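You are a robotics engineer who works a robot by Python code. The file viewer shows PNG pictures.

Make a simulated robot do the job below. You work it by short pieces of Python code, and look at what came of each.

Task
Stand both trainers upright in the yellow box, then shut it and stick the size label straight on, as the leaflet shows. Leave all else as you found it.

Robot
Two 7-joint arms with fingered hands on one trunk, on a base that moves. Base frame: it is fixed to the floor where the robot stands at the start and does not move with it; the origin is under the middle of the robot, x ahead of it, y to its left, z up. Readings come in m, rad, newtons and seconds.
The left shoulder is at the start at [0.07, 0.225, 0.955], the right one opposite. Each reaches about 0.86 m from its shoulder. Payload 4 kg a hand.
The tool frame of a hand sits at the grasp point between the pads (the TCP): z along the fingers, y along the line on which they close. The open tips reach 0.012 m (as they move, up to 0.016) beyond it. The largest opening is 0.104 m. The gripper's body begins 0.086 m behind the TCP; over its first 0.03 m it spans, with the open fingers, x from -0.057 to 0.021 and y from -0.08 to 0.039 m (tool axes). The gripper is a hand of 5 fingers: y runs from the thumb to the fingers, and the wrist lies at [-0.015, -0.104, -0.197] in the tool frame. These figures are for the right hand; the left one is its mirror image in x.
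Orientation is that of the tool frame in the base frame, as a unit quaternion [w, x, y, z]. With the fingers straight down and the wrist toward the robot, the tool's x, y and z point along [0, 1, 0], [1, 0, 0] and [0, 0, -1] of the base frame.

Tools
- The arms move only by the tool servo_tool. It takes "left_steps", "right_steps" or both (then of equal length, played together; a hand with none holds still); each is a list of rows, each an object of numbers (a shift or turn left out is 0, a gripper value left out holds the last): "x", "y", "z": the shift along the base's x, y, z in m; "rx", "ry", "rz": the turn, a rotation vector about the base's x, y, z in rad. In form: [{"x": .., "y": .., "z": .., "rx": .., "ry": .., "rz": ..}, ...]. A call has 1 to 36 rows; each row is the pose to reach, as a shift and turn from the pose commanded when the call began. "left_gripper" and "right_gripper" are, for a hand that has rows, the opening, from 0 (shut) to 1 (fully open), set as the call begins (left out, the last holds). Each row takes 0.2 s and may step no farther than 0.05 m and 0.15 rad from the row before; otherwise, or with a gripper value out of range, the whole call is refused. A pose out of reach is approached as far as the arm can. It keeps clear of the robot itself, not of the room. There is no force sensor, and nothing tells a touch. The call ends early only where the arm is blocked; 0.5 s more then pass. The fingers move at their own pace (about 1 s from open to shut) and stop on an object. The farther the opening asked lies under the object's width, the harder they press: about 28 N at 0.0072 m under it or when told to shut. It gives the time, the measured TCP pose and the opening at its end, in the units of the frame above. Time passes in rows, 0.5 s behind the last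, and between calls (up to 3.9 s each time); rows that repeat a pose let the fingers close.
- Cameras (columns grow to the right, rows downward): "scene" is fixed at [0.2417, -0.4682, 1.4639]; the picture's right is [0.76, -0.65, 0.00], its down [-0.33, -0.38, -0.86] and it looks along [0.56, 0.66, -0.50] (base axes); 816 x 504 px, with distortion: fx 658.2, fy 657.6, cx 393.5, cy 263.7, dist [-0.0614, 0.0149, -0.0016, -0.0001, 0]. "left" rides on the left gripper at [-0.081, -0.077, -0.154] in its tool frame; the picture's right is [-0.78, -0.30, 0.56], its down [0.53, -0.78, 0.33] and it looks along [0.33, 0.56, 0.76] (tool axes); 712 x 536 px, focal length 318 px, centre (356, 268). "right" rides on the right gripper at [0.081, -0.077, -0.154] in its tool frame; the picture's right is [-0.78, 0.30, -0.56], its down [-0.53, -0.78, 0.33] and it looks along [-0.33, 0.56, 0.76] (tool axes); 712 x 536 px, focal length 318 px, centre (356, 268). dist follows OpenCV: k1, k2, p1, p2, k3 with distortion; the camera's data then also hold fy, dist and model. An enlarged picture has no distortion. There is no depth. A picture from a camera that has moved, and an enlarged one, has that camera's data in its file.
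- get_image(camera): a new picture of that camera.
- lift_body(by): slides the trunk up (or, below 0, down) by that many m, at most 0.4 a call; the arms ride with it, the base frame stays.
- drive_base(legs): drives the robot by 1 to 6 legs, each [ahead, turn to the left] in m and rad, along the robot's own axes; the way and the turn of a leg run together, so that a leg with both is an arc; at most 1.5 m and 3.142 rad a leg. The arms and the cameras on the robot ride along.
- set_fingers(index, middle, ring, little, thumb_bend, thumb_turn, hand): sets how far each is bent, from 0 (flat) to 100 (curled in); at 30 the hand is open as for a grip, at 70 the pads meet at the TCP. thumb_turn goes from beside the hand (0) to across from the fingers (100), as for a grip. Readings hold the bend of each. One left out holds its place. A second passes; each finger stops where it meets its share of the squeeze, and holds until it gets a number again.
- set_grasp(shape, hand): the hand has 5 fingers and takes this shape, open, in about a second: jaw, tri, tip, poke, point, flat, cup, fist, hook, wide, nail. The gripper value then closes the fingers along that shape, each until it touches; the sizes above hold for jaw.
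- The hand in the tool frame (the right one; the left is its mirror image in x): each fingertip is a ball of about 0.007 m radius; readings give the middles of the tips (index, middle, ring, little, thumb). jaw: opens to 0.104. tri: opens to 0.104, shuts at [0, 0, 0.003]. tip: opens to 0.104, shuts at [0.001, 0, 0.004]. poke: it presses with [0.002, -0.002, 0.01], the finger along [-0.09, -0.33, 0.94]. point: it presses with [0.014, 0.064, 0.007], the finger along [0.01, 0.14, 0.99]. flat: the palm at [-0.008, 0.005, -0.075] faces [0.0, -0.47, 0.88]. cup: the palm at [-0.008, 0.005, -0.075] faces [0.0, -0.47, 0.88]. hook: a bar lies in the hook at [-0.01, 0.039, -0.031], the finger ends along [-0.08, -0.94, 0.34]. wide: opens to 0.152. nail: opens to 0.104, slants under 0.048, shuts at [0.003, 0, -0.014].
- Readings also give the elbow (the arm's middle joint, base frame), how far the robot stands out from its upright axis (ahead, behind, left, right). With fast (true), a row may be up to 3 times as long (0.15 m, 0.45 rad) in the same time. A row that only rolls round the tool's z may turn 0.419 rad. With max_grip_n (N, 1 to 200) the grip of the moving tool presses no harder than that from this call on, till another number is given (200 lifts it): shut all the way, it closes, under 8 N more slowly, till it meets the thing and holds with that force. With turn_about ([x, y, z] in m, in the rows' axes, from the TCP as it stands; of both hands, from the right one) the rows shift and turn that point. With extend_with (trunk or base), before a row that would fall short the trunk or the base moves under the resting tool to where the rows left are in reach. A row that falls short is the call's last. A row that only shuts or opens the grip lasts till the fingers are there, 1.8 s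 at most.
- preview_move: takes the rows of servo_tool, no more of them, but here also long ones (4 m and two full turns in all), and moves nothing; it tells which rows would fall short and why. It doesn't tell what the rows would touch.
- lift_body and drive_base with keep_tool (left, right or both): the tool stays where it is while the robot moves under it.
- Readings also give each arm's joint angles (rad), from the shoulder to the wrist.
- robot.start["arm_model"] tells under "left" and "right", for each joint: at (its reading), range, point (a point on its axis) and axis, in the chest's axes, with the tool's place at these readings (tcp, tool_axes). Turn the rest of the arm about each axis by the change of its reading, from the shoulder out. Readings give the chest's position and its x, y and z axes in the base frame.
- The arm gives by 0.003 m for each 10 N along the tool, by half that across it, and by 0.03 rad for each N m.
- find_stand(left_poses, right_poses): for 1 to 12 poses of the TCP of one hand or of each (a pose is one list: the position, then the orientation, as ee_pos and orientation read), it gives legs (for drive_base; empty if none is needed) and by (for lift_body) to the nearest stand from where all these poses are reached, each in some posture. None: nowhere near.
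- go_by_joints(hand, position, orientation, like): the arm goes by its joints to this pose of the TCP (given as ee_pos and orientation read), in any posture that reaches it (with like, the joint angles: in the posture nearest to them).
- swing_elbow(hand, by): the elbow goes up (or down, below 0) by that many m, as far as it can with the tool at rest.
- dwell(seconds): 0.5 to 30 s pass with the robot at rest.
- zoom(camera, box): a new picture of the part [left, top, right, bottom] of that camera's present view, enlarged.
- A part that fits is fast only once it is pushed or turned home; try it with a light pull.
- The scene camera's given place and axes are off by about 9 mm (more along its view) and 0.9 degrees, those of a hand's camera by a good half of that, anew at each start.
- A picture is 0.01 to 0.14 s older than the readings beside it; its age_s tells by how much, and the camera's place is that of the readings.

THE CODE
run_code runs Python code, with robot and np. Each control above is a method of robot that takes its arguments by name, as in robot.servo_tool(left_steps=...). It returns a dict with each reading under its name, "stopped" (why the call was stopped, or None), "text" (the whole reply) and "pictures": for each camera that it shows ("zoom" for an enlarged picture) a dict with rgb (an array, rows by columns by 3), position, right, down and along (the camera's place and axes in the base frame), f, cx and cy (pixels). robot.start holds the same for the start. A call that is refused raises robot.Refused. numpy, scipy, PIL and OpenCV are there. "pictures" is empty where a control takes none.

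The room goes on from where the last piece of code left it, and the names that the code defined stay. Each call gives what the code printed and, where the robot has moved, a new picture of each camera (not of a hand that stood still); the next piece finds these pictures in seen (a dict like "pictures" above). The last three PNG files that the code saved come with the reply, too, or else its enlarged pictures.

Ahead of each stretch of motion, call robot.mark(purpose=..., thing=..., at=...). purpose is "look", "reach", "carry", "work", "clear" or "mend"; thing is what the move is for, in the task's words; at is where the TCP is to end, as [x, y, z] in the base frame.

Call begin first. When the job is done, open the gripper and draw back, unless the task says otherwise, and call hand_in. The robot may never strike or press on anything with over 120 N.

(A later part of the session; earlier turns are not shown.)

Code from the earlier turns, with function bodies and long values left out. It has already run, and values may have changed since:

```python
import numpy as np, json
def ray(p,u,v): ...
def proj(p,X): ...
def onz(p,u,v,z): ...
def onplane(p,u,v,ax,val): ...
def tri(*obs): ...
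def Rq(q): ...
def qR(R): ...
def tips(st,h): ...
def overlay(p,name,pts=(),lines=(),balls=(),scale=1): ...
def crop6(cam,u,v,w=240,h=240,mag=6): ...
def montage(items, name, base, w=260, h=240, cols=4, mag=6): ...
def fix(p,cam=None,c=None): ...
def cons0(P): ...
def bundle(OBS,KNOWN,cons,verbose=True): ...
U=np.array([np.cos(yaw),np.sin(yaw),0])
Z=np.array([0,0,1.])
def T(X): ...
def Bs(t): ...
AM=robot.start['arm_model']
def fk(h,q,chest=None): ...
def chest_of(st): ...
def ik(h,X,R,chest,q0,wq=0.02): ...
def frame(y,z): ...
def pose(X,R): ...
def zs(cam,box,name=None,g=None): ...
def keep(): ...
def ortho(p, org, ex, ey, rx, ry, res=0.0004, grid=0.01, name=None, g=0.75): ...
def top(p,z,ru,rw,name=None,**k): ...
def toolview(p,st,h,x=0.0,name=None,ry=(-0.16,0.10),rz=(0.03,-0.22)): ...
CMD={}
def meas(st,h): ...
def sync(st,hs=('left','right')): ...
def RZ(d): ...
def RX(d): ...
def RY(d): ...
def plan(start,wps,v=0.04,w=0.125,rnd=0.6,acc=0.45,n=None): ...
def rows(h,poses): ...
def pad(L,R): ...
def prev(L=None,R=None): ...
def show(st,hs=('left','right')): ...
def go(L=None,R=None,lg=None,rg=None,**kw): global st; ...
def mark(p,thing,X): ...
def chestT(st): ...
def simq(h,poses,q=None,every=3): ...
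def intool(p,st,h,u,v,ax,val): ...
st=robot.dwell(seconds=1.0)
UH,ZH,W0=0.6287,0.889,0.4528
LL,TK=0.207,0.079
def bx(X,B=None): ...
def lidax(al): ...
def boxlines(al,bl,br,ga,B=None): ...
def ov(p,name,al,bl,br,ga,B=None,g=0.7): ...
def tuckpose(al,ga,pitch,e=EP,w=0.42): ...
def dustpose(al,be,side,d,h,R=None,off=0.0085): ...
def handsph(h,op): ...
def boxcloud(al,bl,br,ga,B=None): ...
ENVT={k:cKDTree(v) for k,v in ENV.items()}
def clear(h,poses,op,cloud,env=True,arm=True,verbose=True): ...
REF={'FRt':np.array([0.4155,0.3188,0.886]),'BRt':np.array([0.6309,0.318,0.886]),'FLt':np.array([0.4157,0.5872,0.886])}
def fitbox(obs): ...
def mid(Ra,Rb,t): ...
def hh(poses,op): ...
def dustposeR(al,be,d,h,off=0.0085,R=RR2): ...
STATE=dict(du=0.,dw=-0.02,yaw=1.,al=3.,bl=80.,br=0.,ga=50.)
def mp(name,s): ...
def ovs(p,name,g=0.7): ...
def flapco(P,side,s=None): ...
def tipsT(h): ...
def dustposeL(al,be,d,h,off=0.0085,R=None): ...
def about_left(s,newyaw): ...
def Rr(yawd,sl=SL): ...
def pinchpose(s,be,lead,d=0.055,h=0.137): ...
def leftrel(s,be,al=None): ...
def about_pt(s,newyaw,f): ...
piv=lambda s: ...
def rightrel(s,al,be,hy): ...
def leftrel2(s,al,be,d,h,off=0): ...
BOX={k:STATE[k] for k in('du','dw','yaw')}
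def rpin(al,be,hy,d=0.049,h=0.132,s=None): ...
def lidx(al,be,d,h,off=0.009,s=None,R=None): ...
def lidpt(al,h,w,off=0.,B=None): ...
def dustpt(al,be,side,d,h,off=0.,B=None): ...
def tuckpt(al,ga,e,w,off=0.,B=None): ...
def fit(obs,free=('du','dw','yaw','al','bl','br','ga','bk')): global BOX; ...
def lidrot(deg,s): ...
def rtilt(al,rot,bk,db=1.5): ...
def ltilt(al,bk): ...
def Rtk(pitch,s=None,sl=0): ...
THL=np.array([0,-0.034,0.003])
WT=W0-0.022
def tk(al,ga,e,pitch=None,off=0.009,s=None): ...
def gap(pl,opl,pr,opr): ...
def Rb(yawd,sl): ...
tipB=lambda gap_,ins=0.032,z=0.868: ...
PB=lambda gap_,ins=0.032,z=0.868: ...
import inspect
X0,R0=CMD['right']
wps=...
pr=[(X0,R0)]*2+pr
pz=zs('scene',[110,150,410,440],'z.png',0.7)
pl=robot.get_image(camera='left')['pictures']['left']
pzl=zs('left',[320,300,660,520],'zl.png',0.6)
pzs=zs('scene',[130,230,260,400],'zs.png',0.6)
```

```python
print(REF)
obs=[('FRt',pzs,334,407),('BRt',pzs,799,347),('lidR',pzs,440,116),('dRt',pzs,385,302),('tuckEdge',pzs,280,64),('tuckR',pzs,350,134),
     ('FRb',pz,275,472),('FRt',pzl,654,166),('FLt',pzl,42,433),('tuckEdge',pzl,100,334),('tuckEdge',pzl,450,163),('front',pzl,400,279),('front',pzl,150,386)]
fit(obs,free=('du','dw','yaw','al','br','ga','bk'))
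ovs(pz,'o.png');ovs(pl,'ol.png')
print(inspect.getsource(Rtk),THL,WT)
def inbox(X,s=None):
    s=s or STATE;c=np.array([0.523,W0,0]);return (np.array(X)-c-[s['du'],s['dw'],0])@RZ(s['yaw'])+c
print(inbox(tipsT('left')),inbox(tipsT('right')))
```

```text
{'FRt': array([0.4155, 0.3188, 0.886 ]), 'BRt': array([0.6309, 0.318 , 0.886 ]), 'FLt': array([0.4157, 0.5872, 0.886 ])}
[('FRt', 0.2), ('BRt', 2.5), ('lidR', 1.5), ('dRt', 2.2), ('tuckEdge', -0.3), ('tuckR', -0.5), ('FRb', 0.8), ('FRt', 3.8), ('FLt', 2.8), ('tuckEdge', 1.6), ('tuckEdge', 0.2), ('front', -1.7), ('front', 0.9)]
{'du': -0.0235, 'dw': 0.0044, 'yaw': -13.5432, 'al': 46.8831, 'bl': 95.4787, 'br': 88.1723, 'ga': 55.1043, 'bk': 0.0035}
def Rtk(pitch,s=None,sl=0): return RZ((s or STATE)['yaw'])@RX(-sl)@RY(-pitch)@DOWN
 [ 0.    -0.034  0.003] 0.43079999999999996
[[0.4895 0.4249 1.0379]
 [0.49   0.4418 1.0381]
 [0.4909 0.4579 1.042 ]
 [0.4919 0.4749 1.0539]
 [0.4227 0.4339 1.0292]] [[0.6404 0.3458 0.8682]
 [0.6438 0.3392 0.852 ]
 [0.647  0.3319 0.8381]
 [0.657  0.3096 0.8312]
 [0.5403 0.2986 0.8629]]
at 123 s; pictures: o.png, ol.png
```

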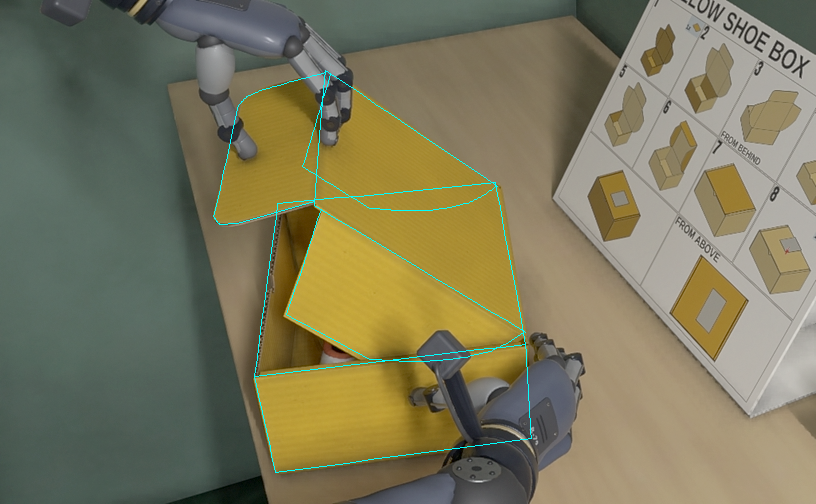

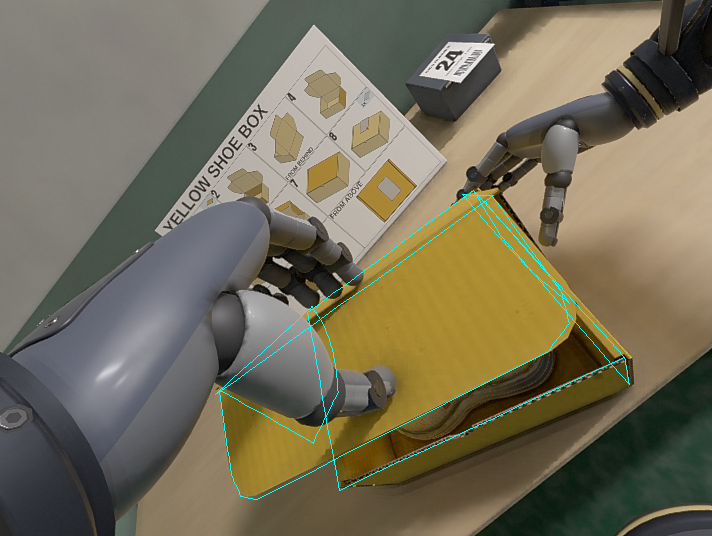

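```python
obs2=obs+[('front',pzs,377,140),('front',pzs,340,385),('front',pzs,366,210),('BLt',pzs,756,88)]
fit(obs2,free=('du','dw','yaw','al','br','ga','bk'))
ovs(pz,'o.png');ovs(pl,'ol.png')
print(inbox(tipsT('left')),inbox(tipsT('right')))
def side(al,ga,e,pitch,off=0.009,op=0.5):
    X,R=tk(al,ga,e,pitch,off)
    S=handsph('left',op);P=inbox(X+S[:,:3]@R.T)
    t,n=lidax(al);t2,n2=lidax(al+ga);H=np.array([UH+STATE['bk'],0,ZH]);Cc=H+LL*t
    tip=Cc+TK*t2
    f=P[9];return dict(X=X.round(3),tip=(tip[0].round(4),tip[2].round(4)),f_h=((f-H)@t).round(4),f_off=((f-H)@n-0.007).round(4),th=(P[49][0].round(4),P[49][2].round(4)))
for a in [(47,55,0.056,8),(52,75,0.053,12),(57,95,0.05,17),(62,110,0.0475,22),(66,112,0.047,26),(68,112,0.046,28),(72,108,0.04,32),(76,104,0.032,36)]:
    print(a,side(*a))
```

```text
[('FRt', 0.6), ('BRt', 4.6), ('lidR', 2.0), ('dRt', 1.3), ('tuckEdge', -0.5), ('tuckR', -0.7), ('FRb', 1.1), ('FRt', 3.5), ('FLt', 1.9), ('tuckEdge', 0.4), ('tuckEdge', 0.2), ('front', -3.0), ('front', -1.9), ('front', 0.2), ('front', 0.9), ('front', 0.2), ('BLt', 6.1)]
{'du': -0.0221, 'dw': 0.002, 'yaw': -14.3212, 'al': 46.7805, 'bl': 95.4787, 'br': 88.3594, 'ga': 54.7629, 'bk': 0.0024}
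[[0.488  0.4264 1.0379]
 [0.4882 0.4433 1.0381]
 [0.4889 0.4594 1.042 ]
 [0.4896 0.4764 1.0539]
 [0.421  0.4345 1.0292]] [[0.6398 0.3494 0.8682]
 [0.6434 0.3429 0.852 ]
 [0.6466 0.3355 0.8381]
 [0.6569 0.3134 0.8312]
 [0.5404 0.3008 0.8629]]
(47, 55, 0.056, 8) {'X': array([0.431, 0.45 , 1.035]), 'tip': (np.float64(0.4024), np.float64(1.0137)), 'f_h': np.float64(0.2036), 'f_off': np.float64(0.0037), 'th': (np.float64(0.423), np.float64(1.0278))}
(52, 75, 0.053, 12) {'X': array([0.427, 0.451, 1.002]), 'tip': (np.float64(0.4049), np.float64(0.9689)), 'f_h': np.float64(0.1856), 'f_off': np.float64(-0.0052), 'th': (np.float64(0.4201), np.float64(0.9922))}
(57, 95, 0.05, 17) {'X': array([0.432, 0.45 , 0.975]), 'tip': (np.float64(0.4204), np.float64(0.932)), 'f_h': np.float64(0.1678), 'f_off': np.float64(-0.0069), 'th': (np.float64(0.4259), np.float64(0.9623))}
(62, 110, 0.0475, 22) {'X': array([0.438, 0.448, 0.956]), 'tip': (np.float64(0.4373), np.float64(0.9079)), 'f_h': np.float64(0.1554), 'f_off': np.float64(-0.004), 'th': (np.float64(0.4326), np.float64(0.9409))}
(66, 112, 0.047, 26) {'X': array([0.435, 0.449, 0.944]), 'tip': (np.float64(0.4392), np.float64(0.8942)), 'f_h': np.float64(0.1539), 'f_off': np.float64(-0.0033), 'th': (np.float64(0.4311), np.float64(0.927))}
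(68, 112, 0.046, 28) {'X': array([0.433, 0.449, 0.939]), 'tip': (np.float64(0.4391), np.float64(0.8875)), 'f_h': np.float64(0.1543), 'f_off': np.float64(-0.0023), 'th': (np.float64(0.4299), np.float64(0.921))}
(72, 108, 0.04, 32) {'X': array([0.427, 0.451, 0.934]), 'tip': (np.float64(0.4342), np.float64(0.874)), 'f_h': np.float64(0.1594), 'f_off': np.float64(0.0029), 'th': (np.float64(0.4249), np.float64(0.9134))}
(76, 104, 0.032, 36) {'X': array([0.422, 0.452, 0.929]), 'tip': (np.float64(0.4302), np.float64(0.8601)), 'f_h': np.float64(0.1642), 'f_off': np.float64(0.0105), 'th': (np.float64(0.4209), np.float64(0.9075))}
at 123 s; pictures: o.png, ol.png
```

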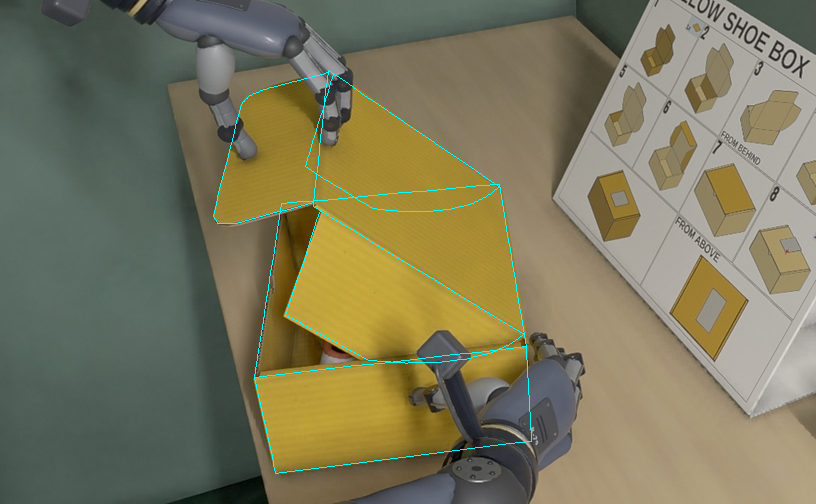

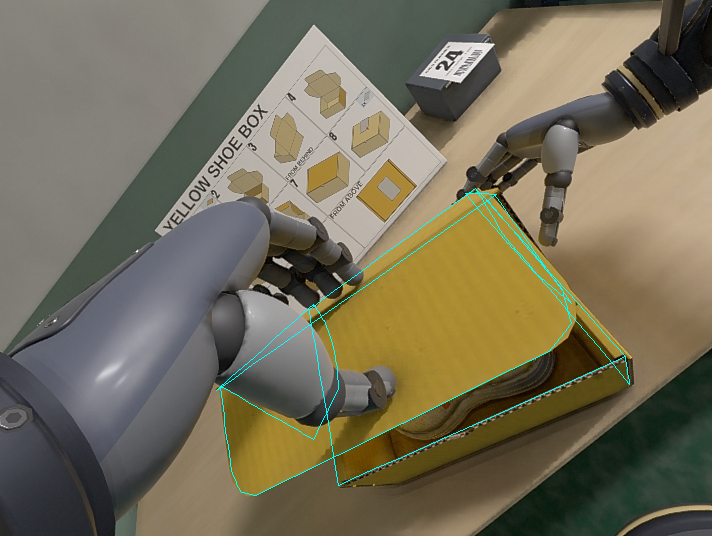

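```python
from scipy.optimize import brentq
STATE['yaw']=-14.7;BOX['yaw']=-14.7
def pit(al,ga,e,fo=0.002,off=0.009):
    return brentq(lambda p:float(side(al,ga,e,p,off)['f_off'])-fo,-10,60,xtol=0.2)
wp=[]
for al,ga,e in [(49,66,0.056),(52,80,0.055),(57,97,0.053),(62,109,0.052),(66,112,0.051)]:
    p_=pit(al,ga,e);print(al,ga,e,round(p_,1),side(al,ga,e,p_));wp.append(tk(al,ga,e,p_)+(0.016,))
pl1=plan(CMD['left'],wp,v=0.03,w=0.1,rnd=0.4)
print(len(pl1));simq('left',pl1,every=2);prev(L=pl1)
```

```text
49 66 0.056 17.4 {'X': array([0.426, 0.452, 1.022]), 'tip': (np.float64(0.4032), np.float64(0.9914)), 'f_h': np.float64(0.202), 'f_off': np.float64(0.002), 'th': (np.float64(0.4201), np.float64(1.0098))}
52 80 0.055 29.7 {'X': array([0.424, 0.452, 1.006]), 'tip': (np.float64(0.4092), np.float64(0.9636)), 'f_h': np.float64(0.1991), 'f_off': np.float64(0.002), 'th': (np.float64(0.4208), np.float64(0.9868))}
57 97 0.053 37.1 {'X': array([0.426, 0.452, 0.981]), 'tip': (np.float64(0.4228), np.float64(0.9307)), 'f_h': np.float64(0.1857), 'f_off': np.float64(0.002), 'th': (np.float64(0.4258), np.float64(0.9584))}
62 109 0.052 38.6 {'X': array([0.43 , 0.451, 0.96 ]), 'tip': (np.float64(0.4359), np.float64(0.9082)), 'f_h': np.float64(0.1711), 'f_off': np.float64(0.002), 'th': (np.float64(0.431), np.float64(0.9366))}
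66 112 0.051 39.8 {'X': array([0.43 , 0.451, 0.947]), 'tip': (np.float64(0.4392), np.float64(0.8942)), 'f_h': np.float64(0.1657), 'f_off': np.float64(0.002), 'th': (np.float64(0.4309), np.float64(0.9229))}
11
0 [0.4277 0.4529 1.035 ] [ 1.38  0.26 -1.38  2.2   0.68 -1.77  1.45] 0.0 0.0 elb [0.382 0.796 1.147] wr [0.302 0.503 1.213]
2 [0.4266 0.4518 1.0239] [ 1.36  0.27 -1.48  2.27  0.49 -1.78  1.52] 0.0 0.0 elb [0.38  0.797 1.137] wr [0.28  0.506 1.184]
4 [0.4248 0.4521 1.0117] [ 1.33  0.27 -1.62  2.32  0.24 -1.79  1.6 ] 0.0 0.0 elb [0.377 0.797 1.126] wr [0.256 0.512 1.145]
6 [0.4253 0.4519 0.9904] [ 1.29  0.26 -1.79  2.32 -0.05 -1.8   1.68] 0.0 0.0 elb [0.373 0.796 1.11 ] wr [0.238 0.516 1.095]
8 [0.4298 0.4507 0.9602] [ 1.25  0.26 -1.91  2.26 -0.23 -1.78  1.74] 0.0 0.0 elb [0.368 0.795 1.094] wr [0.236 0.517 1.049]
10 [0.4299 0.4507 0.9466] [ 1.23  0.25 -1.96  2.23 -0.29 -1.77  1.77] 0.0 0.0 elb [0.365 0.794 1.086] wr [0.234 0.518 1.031]
11 rows: every row is in reach
left fingertips at the last pose, as now bent (base frame): [[0.555, 0.302, 0.965], [0.564, 0.317, 0.965], [0.57, 0.331, 0.969], [0.573, 0.348, 0.979], [0.513, 0.333, 0.923]]
at 123 s; pictures: scene
```

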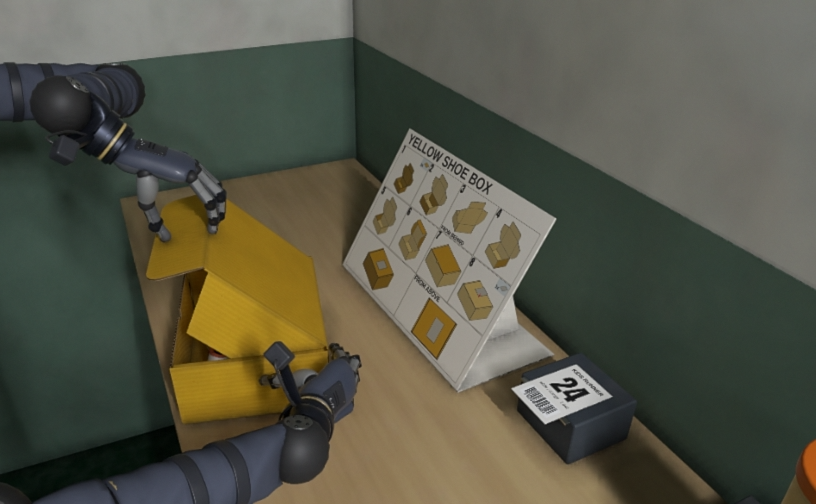

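```python
mark('work','tuck flap of the yellow box',pl1[-1][0])
r=go(L=pl1)
print(inbox(tipsT('left')))
STATE.update(al=66,ga=112)
pz=zs('scene',[110,200,410,440],'z.png',0.7);ovs(pz,'o.png')
pl=robot.get_image(camera='left')['pictures']['left'];pl['cam']='left';ovs(pl,'ol.png')
```

```text
['time: 125.7', "left joints allow a turn about the tool's z of: [2.618, -1.047]"] stopped: None chest z 1.2031
left tcp [0.429  0.4515 0.9493] err [-1.   0.8  2.7] rot [-0.1  0.3 -0.4] w 0.0532 bend [50.0, 50.0, 50.0, 49.0, 48.0, 100.0] 
   q [1.234, 0.257, -1.955, 2.236, -0.279, -1.765, 1.77] elbow [0.3683 0.7949 1.0882]
[[0.4824 0.4258 0.9678]
 [0.4824 0.4418 0.9673]
 [0.4807 0.458  0.9707]
 [0.4749 0.475  0.981 ]
 [0.4296 0.4316 0.925 ]]
at 126 s; pictures: scene, left, z.png, o.png, ol.png
```

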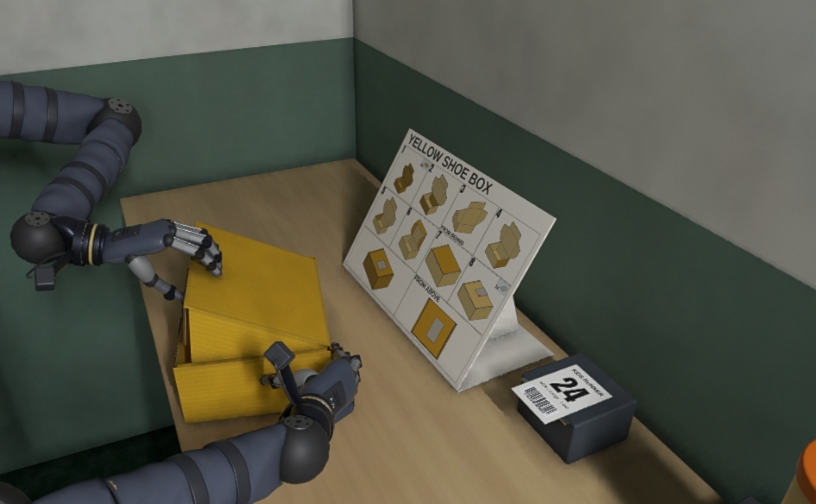

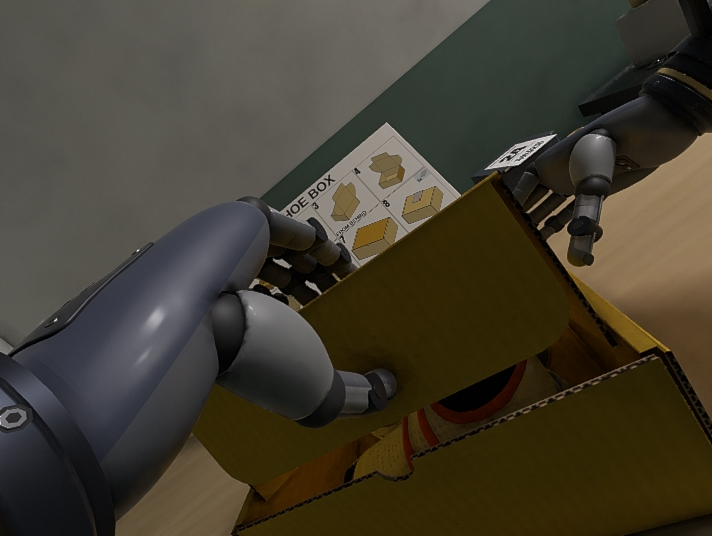

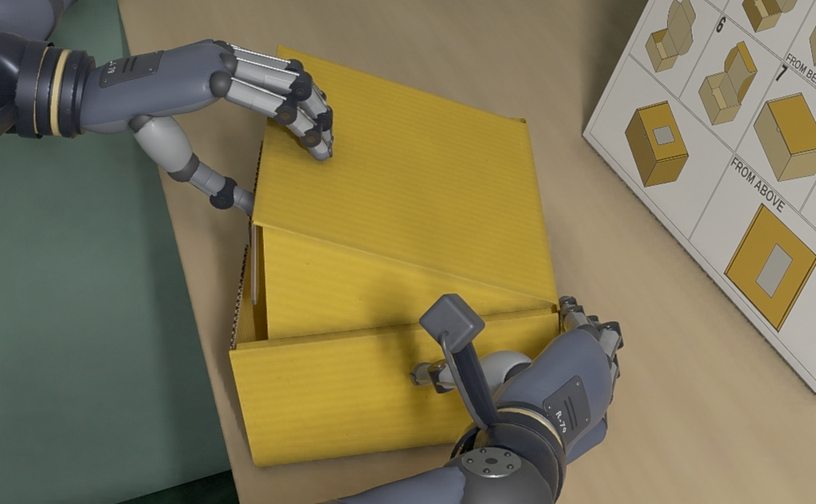

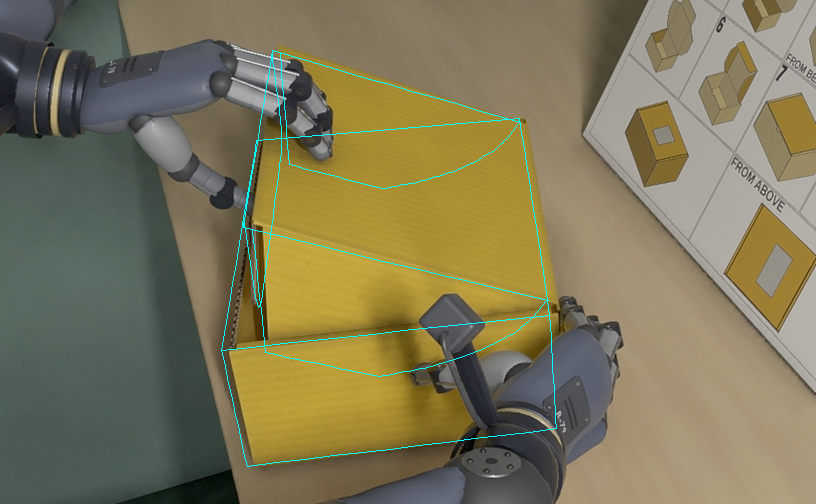

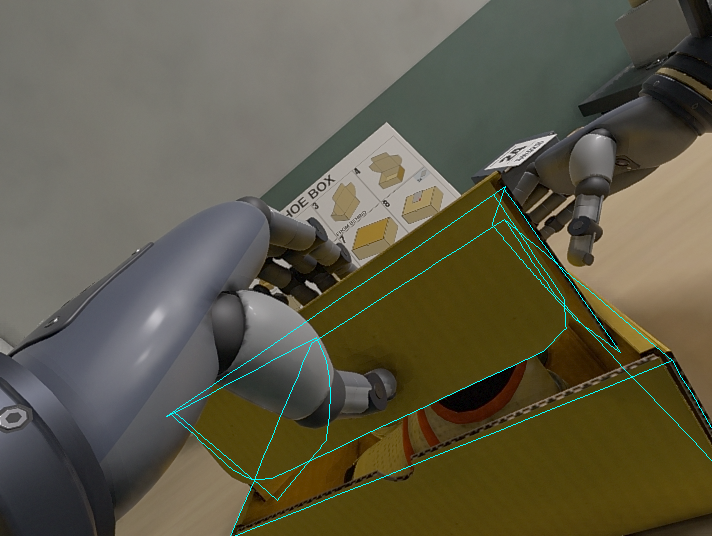

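```python
obs=[('FRt',pz,230,351),('BRt',pz,558,313),('lidR',pz,252,221),('lidL',pz,279,46),('FRb',pz,254,466),('BLt',pz,526,124),('front',pz,236,320),('front',pz,260,150),('tuckR',pz,254,290),
     ('FRt',pl,668,350),('FLt',pl,233,531),('front',pl,560,398),('front',pl,300,502),('tuckEdge',pl,420,409),('tuckEdge',pl,520,359),('tuckEdge',pl,290,470),('lidR',pl,499,172),('crease',pl,400,240),('tuckR',pl,560,290)]
fit(obs,free=('du','dw','yaw','al','ga','bk'))
ovs(pz,'o.png');ovs(pl,'ol.png')
print(inbox(tipsT('left')),inbox(tipsT('right')))
print(side(STATE['al'],STATE['ga'],0.051,39.8))
```

```text
[('FRt', 0.2), ('BRt', 1.3), ('lidR', 0.5), ('lidL', 0.2), ('FRb', 0.8), ('BLt', 5.2), ('front', 0.9), ('front', -0.5), ('tuckR', -0.6), ('FRt', 0.8), ('FLt', 0.3), ('front', -1.2), ('front', 0.5), ('tuckEdge', -1.6), ('tuckEdge', -0.6), ('tuckEdge', -1.3), ('lidR', 1.0), ('crease', 1.1), ('tuckR', 0.3)]
{'du': -0.0175, 'dw': 0.0002, 'yaw': -14.4319, 'al': 64.6677, 'bl': 95.4787, 'br': 88.3594, 'ga': 106.4717, 'bk': 0.0014}
[[0.4774 0.4267 0.9678]
 [0.4774 0.4427 0.9673]
 [0.4758 0.4588 0.9707]
 [0.4701 0.4759 0.981 ]
 [0.4246 0.4327 0.925 ]] [[0.6366 0.3498 0.8664]
 [0.6385 0.3427 0.8513]
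 [0.6418 0.3353 0.8374]
 [0.6521 0.3133 0.8306]
 [0.5356 0.3006 0.8619]]
{'X': array([0.43 , 0.45 , 0.953]), 'tip': (np.float64(0.4308), np.float64(0.8995)), 'f_h': np.float64(0.1721), 'f_off': np.float64(0.0019), 'th': (np.float64(0.4259), np.float64(0.9289))}
at 126 s; pictures: o.png, ol.png
```

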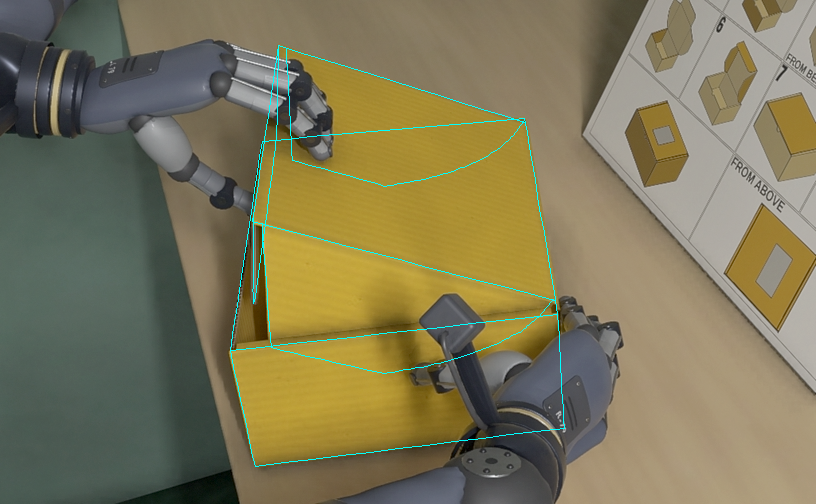

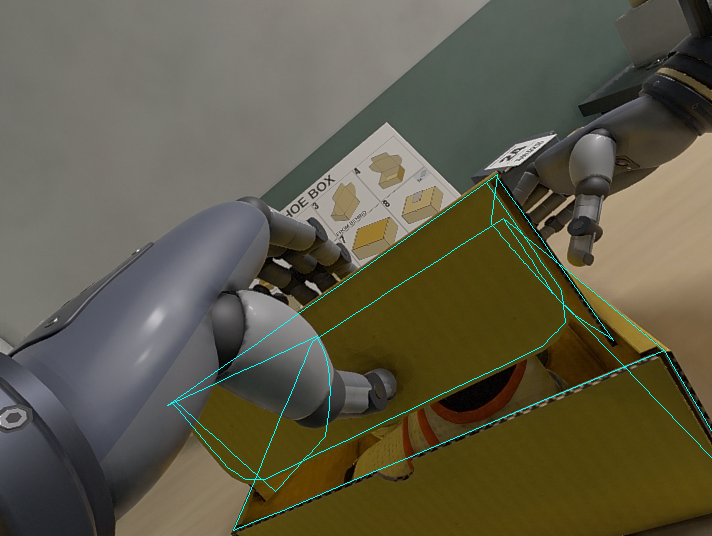

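```python
Xl,Rl=meas(st,'left');TIPL=(tipsT('left')[1]-Xl)@Rl;print(TIPL,(tipsT('left')[4]-Xl)@Rl)
def ft(al,h,pitch,off=0.0085,w=0.4427,s=None):
    s=s or STATE;R=Rtk(pitch,s);return lidpt(al,h,w,off,s)-R@TIPL,R
t,n=lidax(STATE['al']);f=inbox(tipsT('left')[1])-np.array([UH+STATE['bk'],0,ZH]);print('h',f@t,'off',f@n)
wp=[tk(68.5,107.5,0.0535,43.5)+(0.012,),tk(72,104,0.050,44)+(0.012,),ft(77,0.172,32)+(0.015,),ft(84,0.174,21)+(0.015,)]
for X,R,_ in wp:
    print(inbox(X+R@TIPL),inbox(X+R@THL))
pl2=plan(CMD['left'],wp,v=0.03,w=0.1,rnd=0.4)
Cw={'walls':boxcloud(70,90,90,100)['walls']}
o=clear('left',pl2,0.5,Cw);prev(L=pl2)
```

```text
[0.0107 0.0331 0.0039] [ 0.0002 -0.0345  0.0031]
h 0.17151335430889322 off 0.005464294658800106
[0.4741 0.4415 0.9577] [0.4248 0.4308 0.9121]
[0.4696 0.4415 0.9497] [0.4207 0.4308 0.9037]
[0.4644 0.4427 0.936 ] [0.407  0.432  0.9012]
[0.4579 0.4427 0.9156] [0.395  0.432  0.8924]
0 [0.429 0.451 0.945] {} (array([ 1.22,  0.25, -1.97,  2.22, -0.31, -1.78,  1.78]), np.float64(0.0))
1 [0.427 0.451 0.94 ] {'walls': (21, 49)} 
2 [0.424 0.451 0.932] {'walls': (12, 49)} 
3 [0.42  0.453 0.927] {'walls': (8, 49)} (array([ 1.19,  0.24, -2.01,  2.2 , -0.36, -1.79,  1.8 ]), np.float64(0.0))
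4 [0.417 0.454 0.925] {'walls': (8, 49)} 
5 [0.415 0.455 0.922] {'walls': (9, 49)} 
6 [0.412 0.456 0.917] {'walls': (10, 49)} (array([ 1.2 ,  0.27, -1.9 ,  2.24, -0.1 , -1.73,  1.75]), np.float64(0.0))
7 [0.409 0.456 0.912] {'walls': (12, 49)} 
8 [0.407 0.457 0.909] {'walls': (14, 49)} 
9 [0.406 0.457 0.907] {'walls': (14, 49)} (array([ 1.19,  0.28, -1.83,  2.23,  0.06, -1.7 ,  1.71]), np.float64(0.0))
10 rows: every row is in reach
left fingertips at the last pose, as now bent (base frame): [[0.538, 0.313, 0.916], [0.546, 0.327, 0.916], [0.553, 0.341, 0.92], [0.559, 0.356, 0.932], [0.485, 0.349, 0.893]]
at 126 s; pictures: scene
```

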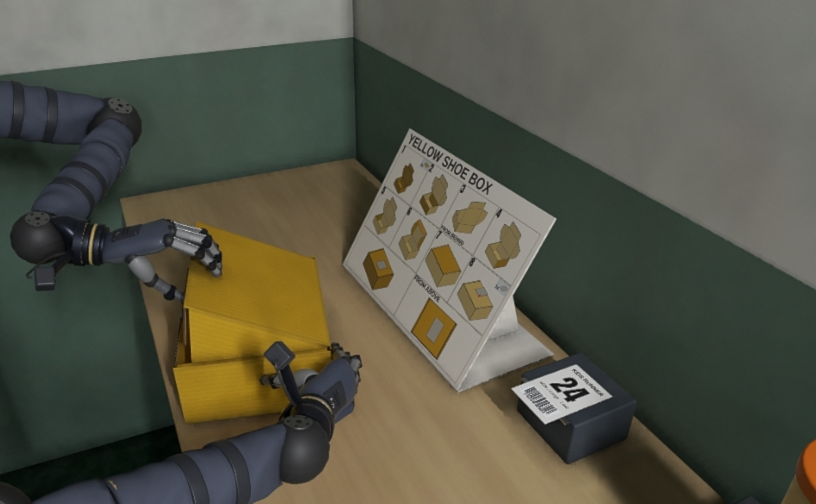

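```python
mark('work','lid of the yellow box',pl2[-1][0])
r=go(L=pl2)
print(inbox(tipsT('left')))
STATE.update(al=84,ga=96)
pz=zs('scene',[130,230,380,440],'z.png',0.7);ovs(pz,'o.png')
pl=robot.get_image(camera='left')['pictures']['left'];pl['cam']='left';ovs(pl,'ol.png')
```

```text
['time: 128.2', "left joints allow a turn about the tool's z of: [2.793, -0.349]"] stopped: None chest z 1.2039
left tcp [0.4067 0.4567 0.9078] err [ 0.7 -0.4  0.4] rot [ 0.2 -0.2 -0.2] w 0.0518 bend [50.0, 50.0, 50.0, 49.0, 50.0, 100.0] 
   q [1.192, 0.281, -1.831, 2.232, 0.058, -1.696, 1.702] elbow [0.3588 0.802  1.0785]
[[0.4584 0.4251 0.9153]
 [0.4587 0.4424 0.9162]
 [0.4581 0.4585 0.9201]
 [0.4558 0.4754 0.9318]
 [0.3962 0.4321 0.8931]]
at 128 s; pictures: scene, left, z.png, o.png, ol.png
```

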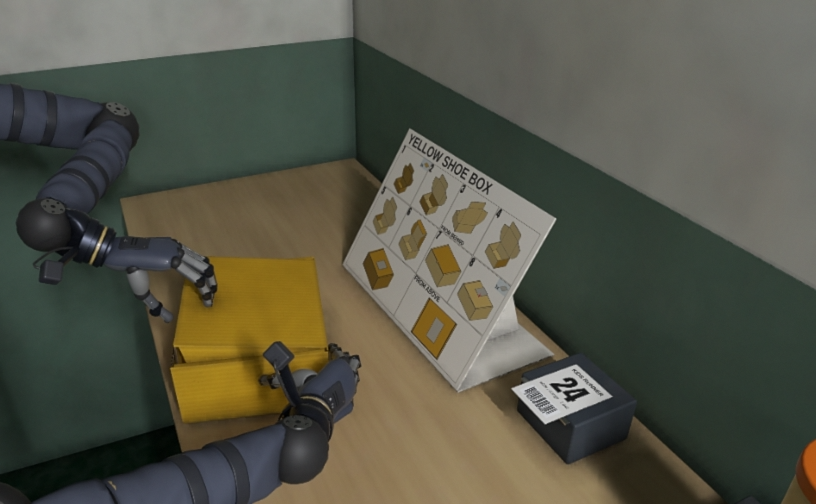

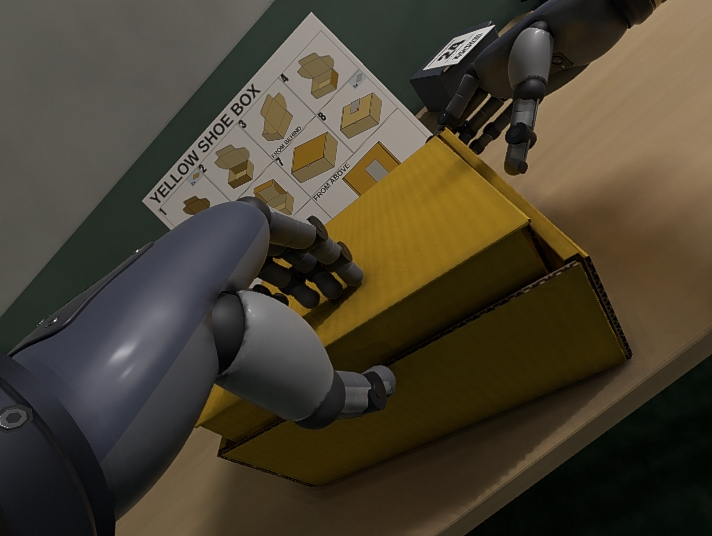

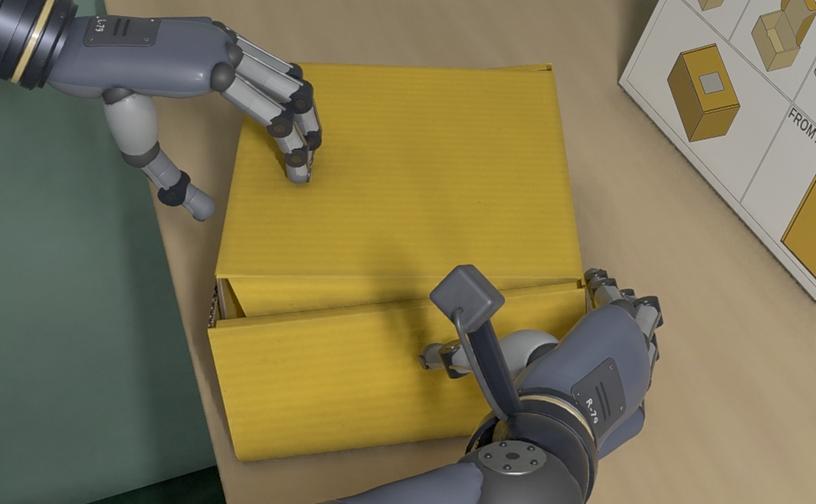

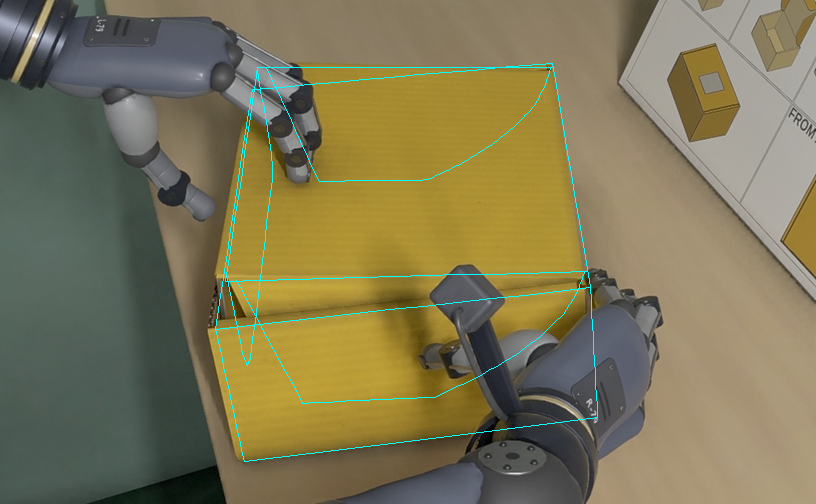

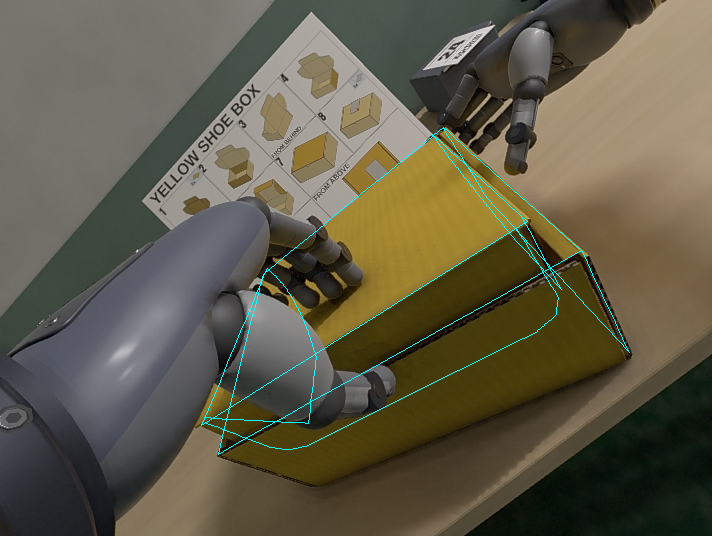

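```python
obs=[('FRt',pz,208,328),('BRt',pz,584,288),('lidR',pz,215,276),('FRb',pz,237,461),('BLt',pz,551,65),('crease',pz,243,125),
     ('FRt',pl,588,257),('FLt',pl,218,455),('lidR',pl,529,220),('FRb',pl,632,356),('crease',pl,400,299)]
fit(obs,free=('du','dw','yaw','al','bk'))
pd=zs('scene',[500,340,650,470],'d.png',0.8)
pd2=zs('left',[400,10,510,125],'d2.png',0.7)
```

```text
[('FRt', 0.7), ('BRt', 1.4), ('lidR', 0.6), ('FRb', 0.4), ('BLt', 0.6), ('crease', 0.3), ('FRt', 0.9), ('FLt', 1.1), ('lidR', 0.9), ('FRb', 1.6), ('crease', 0.8)]
{'du': -0.02, 'dw': 0.0006, 'yaw': -15.0416, 'al': 82.8761, 'bl': 95.4787, 'br': 88.3594, 'ga': 96.0, 'bk': -0.0002}
at 128 s; pictures: d.png, d2.png
```

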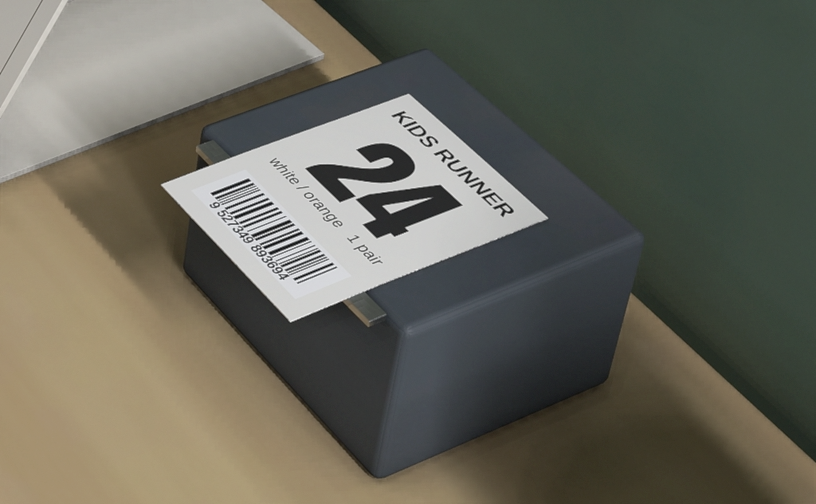

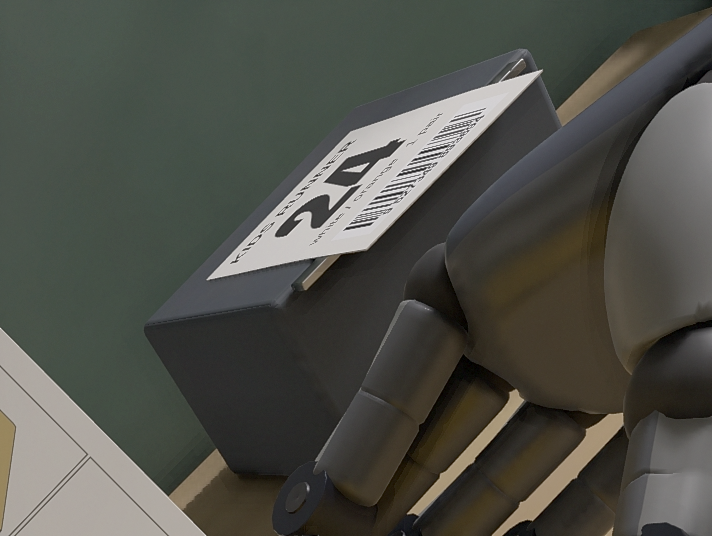

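```python
print(tri([(pd,289,322),(pd2,543,70)]) if False else '')
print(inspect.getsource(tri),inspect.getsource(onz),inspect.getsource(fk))
def sols(h,X,R,n=60,chest=None,seed=0):
    rg=np.array(AM[h]['range']);rs=np.random.RandomState(seed);out=[]
    for i in range(n):
        q0=rg[:,0]+rs.rand(7)*(rg[:,1]-rg[:,0])
        q,e,er,pts=ik(h,X,R,chest or chestT(st),q0,wq=0.002)
        if e<0.001 and er<0.01: out.append((q,pts[3],np.minimum(q-rg[:,0],rg[:,1]-q).min()))
    out.sort(key=lambda a:-a[2]);return out
PU=frame(-Z,U)
for yaw in(0,25,45,-25):
    print('yaw',yaw)
    for q,e,m in sols('right',np.array([0.797,0.114,0.857]),RZ(yaw)@PU,40)[:5]: print('  ',q.round(2),e.round(2),round(m,2))
```

```text
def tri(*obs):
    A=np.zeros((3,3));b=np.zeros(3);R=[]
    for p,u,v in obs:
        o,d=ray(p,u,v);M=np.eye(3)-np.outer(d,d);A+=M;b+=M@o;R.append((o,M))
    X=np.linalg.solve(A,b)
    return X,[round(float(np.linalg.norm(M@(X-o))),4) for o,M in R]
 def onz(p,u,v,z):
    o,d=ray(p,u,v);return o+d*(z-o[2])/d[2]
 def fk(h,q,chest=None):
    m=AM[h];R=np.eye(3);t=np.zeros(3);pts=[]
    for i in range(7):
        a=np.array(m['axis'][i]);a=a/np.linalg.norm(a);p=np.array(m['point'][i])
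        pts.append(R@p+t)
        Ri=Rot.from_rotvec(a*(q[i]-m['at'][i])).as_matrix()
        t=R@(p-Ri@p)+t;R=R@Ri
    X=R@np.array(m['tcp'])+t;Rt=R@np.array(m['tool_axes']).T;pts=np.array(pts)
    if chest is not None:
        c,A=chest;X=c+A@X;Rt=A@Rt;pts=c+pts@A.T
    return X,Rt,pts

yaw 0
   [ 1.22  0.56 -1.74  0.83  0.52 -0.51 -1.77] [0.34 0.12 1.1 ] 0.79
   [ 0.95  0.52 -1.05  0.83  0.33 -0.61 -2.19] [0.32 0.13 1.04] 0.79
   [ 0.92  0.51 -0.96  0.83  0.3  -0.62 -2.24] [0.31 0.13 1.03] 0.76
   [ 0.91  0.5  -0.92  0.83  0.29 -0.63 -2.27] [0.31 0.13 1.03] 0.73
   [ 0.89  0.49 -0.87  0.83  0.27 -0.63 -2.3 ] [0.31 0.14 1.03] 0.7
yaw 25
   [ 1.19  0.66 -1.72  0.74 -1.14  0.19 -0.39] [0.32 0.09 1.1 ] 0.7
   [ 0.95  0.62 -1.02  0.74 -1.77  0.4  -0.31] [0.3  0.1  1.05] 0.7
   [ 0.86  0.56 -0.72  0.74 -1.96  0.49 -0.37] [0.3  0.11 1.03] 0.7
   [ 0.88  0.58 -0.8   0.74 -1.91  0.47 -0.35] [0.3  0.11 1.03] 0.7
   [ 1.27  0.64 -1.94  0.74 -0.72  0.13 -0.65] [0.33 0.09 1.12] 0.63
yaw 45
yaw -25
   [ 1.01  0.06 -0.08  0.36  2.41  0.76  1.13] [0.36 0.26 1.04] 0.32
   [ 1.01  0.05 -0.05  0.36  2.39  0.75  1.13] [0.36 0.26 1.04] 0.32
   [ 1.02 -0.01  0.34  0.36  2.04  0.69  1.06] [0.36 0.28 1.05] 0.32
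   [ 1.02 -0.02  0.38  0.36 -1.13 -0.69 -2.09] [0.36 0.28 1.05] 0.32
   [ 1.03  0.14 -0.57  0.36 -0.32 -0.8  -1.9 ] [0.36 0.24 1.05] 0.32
at 128 s; pictures: none, as the robot has not moved
```

```python
LC=np.array([0.523,W0-0.020,0.8895])
def Rlab(tilt,s=None): return RZ((s or STATE)['yaw'])@RY(tilt)
def layp(tilt,psi,R0=PU,grip=0.013,dz=0.,s=None):
    s=s or STATE;far=bx(LC+[0.057,0,dz],s);Rl=Rlab(tilt,s)
    return far-Rl@np.array([0.114-grip,0,0]),Rl@RZ(psi)@R0
print(Rlab(22)@U, chestT(st)[0])
for psi in(0,15,30):
    X,R=layp(22,psi);print('psi',psi,X)
    for q,e,m in sols('right',X,R,40)[:6]: print('  ',q.round(2),e.round(2),round(m,2))
print('pick')
for psi in(10,15,20,30):
    print('psi',psi)
    for q,e,m in sols('right',np.array([0.797,0.114,0.857]),RZ(psi)@PU,40)[:4]: print('  ',q.round(2),e.round(2),round(m,2))
```

```text
[ 0.7952 -0.4869 -0.3613] [-0.0049  0.4984  1.2039]
psi 0 [0.4624 0.4436 0.9273]
   [ 1.92 -0.06 -2.25  1.9  -1.76  1.29  2.45] [0.38 0.31 1.3 ] 0.32
   [ 0.21 -0.35 -0.64  1.9   2.35  2.01  0.74] [0.15 0.4  0.91] 0.0
   [ 1.2   0.2  -1.57  1.9   0.79 -2.01 -1.06] [0.37 0.23 1.09] 0.0
   [ 1.2   0.2  -1.57  1.9  -2.35  2.01  2.09] [0.37 0.23 1.09] 0.0
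   [ 0.17 -0.4  -0.61  1.9   2.29  1.96  0.7 ] [0.13 0.41 0.91] 0.0
   [ 0.17 -0.4  -0.61  1.9   2.29  1.96  0.7 ] [0.13 0.41 0.91] 0.0
psi 15 [0.4624 0.4436 0.9273]
   [ 1.6   0.26 -1.96  2.08 -2.19  1.54  2.22] [0.39 0.21 1.21] 0.43
   [ 1.84  0.13 -2.18  2.08 -2.06  1.3   2.37] [0.39 0.25 1.28] 0.38
   [ 1.24  0.33 -1.62  2.08  0.73 -1.82 -1.18] [0.37 0.19 1.1 ] 0.19
   [ 1.17  0.34 -1.55  2.08  0.67 -1.87 -1.23] [0.36 0.19 1.08] 0.14
   [ 2.13 -0.14 -2.44  2.08  1.21 -0.91 -0.58] [0.35 0.34 1.36] 0.12
   [ 0.17 -0.24 -0.63  2.08  2.58  1.95  0.61] [0.14 0.36 0.89] 0.06
psi 30 [0.4624 0.4436 0.9273]
   [ 1.08  0.5  -1.48  2.22  0.57 -1.68 -1.47] [0.33 0.14 1.06] 0.29
   [ 1.15  0.5  -1.55  2.22  0.6  -1.64 -1.42] [0.34 0.14 1.08] 0.29
   [ 1.32  0.49 -1.72  2.22  0.67 -1.55 -1.29] [0.36 0.14 1.13] 0.29
   [ 1.36  0.49 -1.76  2.22  0.69 -1.52 -1.26] [0.36 0.14 1.14] 0.29
   [ 1.87  0.26 -2.26  2.22  0.83 -1.13 -0.85] [0.38 0.21 1.29] 0.29
   [ 1.32  0.49 -1.72  2.22 -2.47  1.55  1.85] [0.36 0.14 1.13] 0.29
pick
psi 10
   [ 0.97  0.6  -1.13  0.84  0.61 -0.46 -2.46] [0.31 0.11 1.05] 0.54
   [ 1.34  0.59 -2.07  0.84  0.59 -0.26 -1.68] [0.34 0.11 1.13] 0.49
   [ 0.93  0.59 -1.04  0.84  0.59 -0.48 -2.52] [0.3  0.11 1.04] 0.48
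   [ 0.93  0.58 -1.02  0.84  0.59 -0.48 -2.53] [0.3  0.11 1.04] 0.47
psi 15
   [ 1.21  0.65 -1.74  0.83 -2.28  0.24  0.87] [0.33 0.09 1.1 ] 0.58
   [ 1.32  0.62 -2.03  0.83  0.74 -0.17 -1.92] [0.34 0.1  1.13] 0.53
   [ 0.8   0.04  0.6   0.83  0.13 -0.74  2.47] [0.32 0.25 0.99] 0.44
   [ 0.78  0.46 -0.48  0.83 -2.51  0.56  0.04] [0.29 0.14 1.  ] 0.35
psi 20
   [ 1.27  0.65 -1.9   0.79 -1.78  0.12  0.45] [0.33 0.09 1.12] 0.66
   [ 0.84  0.55 -0.7   0.79 -2.21  0.49 -0.09] [0.29 0.12 1.02] 0.65
   [ 0.81  0.52 -0.6   0.79 -2.26  0.52 -0.14] [0.29 0.12 1.02] 0.6
   [ 0.79  0.48 -0.47  0.79 -2.32  0.56 -0.21] [0.29 0.13 1.01] 0.54
psi 30
   [ 1.08  0.65 -1.39  0.65 -1.1   0.34 -0.73] [0.31 0.09 1.08] 0.62
   [ 1.12  0.65 -1.5   0.65 -0.98  0.32 -0.78] [0.32 0.09 1.09] 0.62
   [ 1.07  0.64 -1.34  0.65 -1.16  0.35 -0.71] [0.31 0.09 1.08] 0.62
   [ 1.13  0.65 -1.52  0.65 -0.95  0.31 -0.79] [0.32 0.09 1.09] 0.62
at 128 s; pictures: none, as the robot has not moved
```

```python
PSI=28
LF=np.array([0.78795,0.11335,0.8555]);LY=1.0
RG=RZ(LY+PSI)@PU
XG=LF+RZ(LY)@np.array([0.009,0,0])+[0,0,-0.002]
XPRE=XG-RZ(LY+12)@np.array([0.045,0,0])+[0,0,0.003]
ch=chestT(st);qc=np.array(st['right_joint angles'])
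X0,R0=CMD['right']
X1=X0+[0.016,-0.055,0.025]
q1,e,er,_=ik('right',X1,R0,ch,qc)
for q0 in([1.0,0.65,-1.2,0.9,-1.5,0.4,-0.4],[0.8,0.6,-0.7,0.9,-2,0.5,-0.2]):
    q2,e,er,_=ik('right',XPRE,RG,ch,q0);print(q1.round(2),q2.round(2),e,er)
q2,e,er,_=ik('right',XPRE,RG,ch,[1.0,0.65,-1.2,0.9,-1.5,0.4,-0.4])
wps=[(X1,R0)]
for t in np.linspace(0,1,11)[1:]:
    q=q1+(q2-q1)*t;X,R,_=fk('right',q,ch);wps.append((X,R));print(t.round(1),X.round(3),R[:,2].round(2),R[:,1].round(2))
print(ENVT.keys(),{k:(v.data.min(0).round(2),v.data.max(0).round(2)) for k,v in ENVT.items()})
```

```text
[ 0.55  0.95 -0.78  1.28 -0.65  0.86  2.81] [ 0.95  0.82 -1.23  0.98 -1.6   0.32 -0.29] 1.6062273662836888e-05 0.0001296055912096482
[ 0.55  0.95 -0.78  1.28 -0.65  0.86  2.81] [ 0.72  0.71 -0.69  0.98 -1.9   0.52 -0.38] 5.680418839310788e-06 8.546271896665713e-05
0.1 [0.564 0.243 0.855] [-0.1   0.77 -0.63] [0.94 0.29 0.21]
0.2 [0.58  0.225 0.826] [ 0.02  0.57 -0.82] [0.82 0.46 0.34]
0.3 [0.599 0.203 0.803] [ 0.18  0.33 -0.92] [0.65 0.66 0.37]
0.4 [0.621 0.178 0.789] [ 0.37  0.11 -0.92] [0.46 0.84 0.28]
0.5 [0.646 0.154 0.785] [ 0.56 -0.07 -0.83] [0.25 0.96 0.09]
0.6 [0.671 0.132 0.789] [ 0.73 -0.18 -0.65] [ 0.08  0.98 -0.18]
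0.7 [0.695 0.115 0.801] [ 0.87 -0.19 -0.45] [-0.05  0.88 -0.47]
0.8 [0.718 0.105 0.818] [ 0.96 -0.11 -0.24] [-0.11  0.66 -0.74]
0.9 [0.737 0.101 0.838] [ 1.    0.04 -0.08] [-0.09  0.35 -0.93]
1.0 [0.753 0.103 0.856] [0.97 0.24 0.  ] [ 0.  0. -1.]
dict_keys(['table', 'leaflet', 'dispenser']) {'table': (array([ 0.35, -0.08,  0.78]), array([0.96, 1.17, 0.78])), 'leaflet': (array([0.76, 0.24, 0.78]), array([0.91, 0.68, 1.04])), 'dispenser': (array([0.82, 0.05, 0.78]), array([0.93, 0.17, 0.86]))}
at 128 s; pictures: none, as the robot has not moved
```

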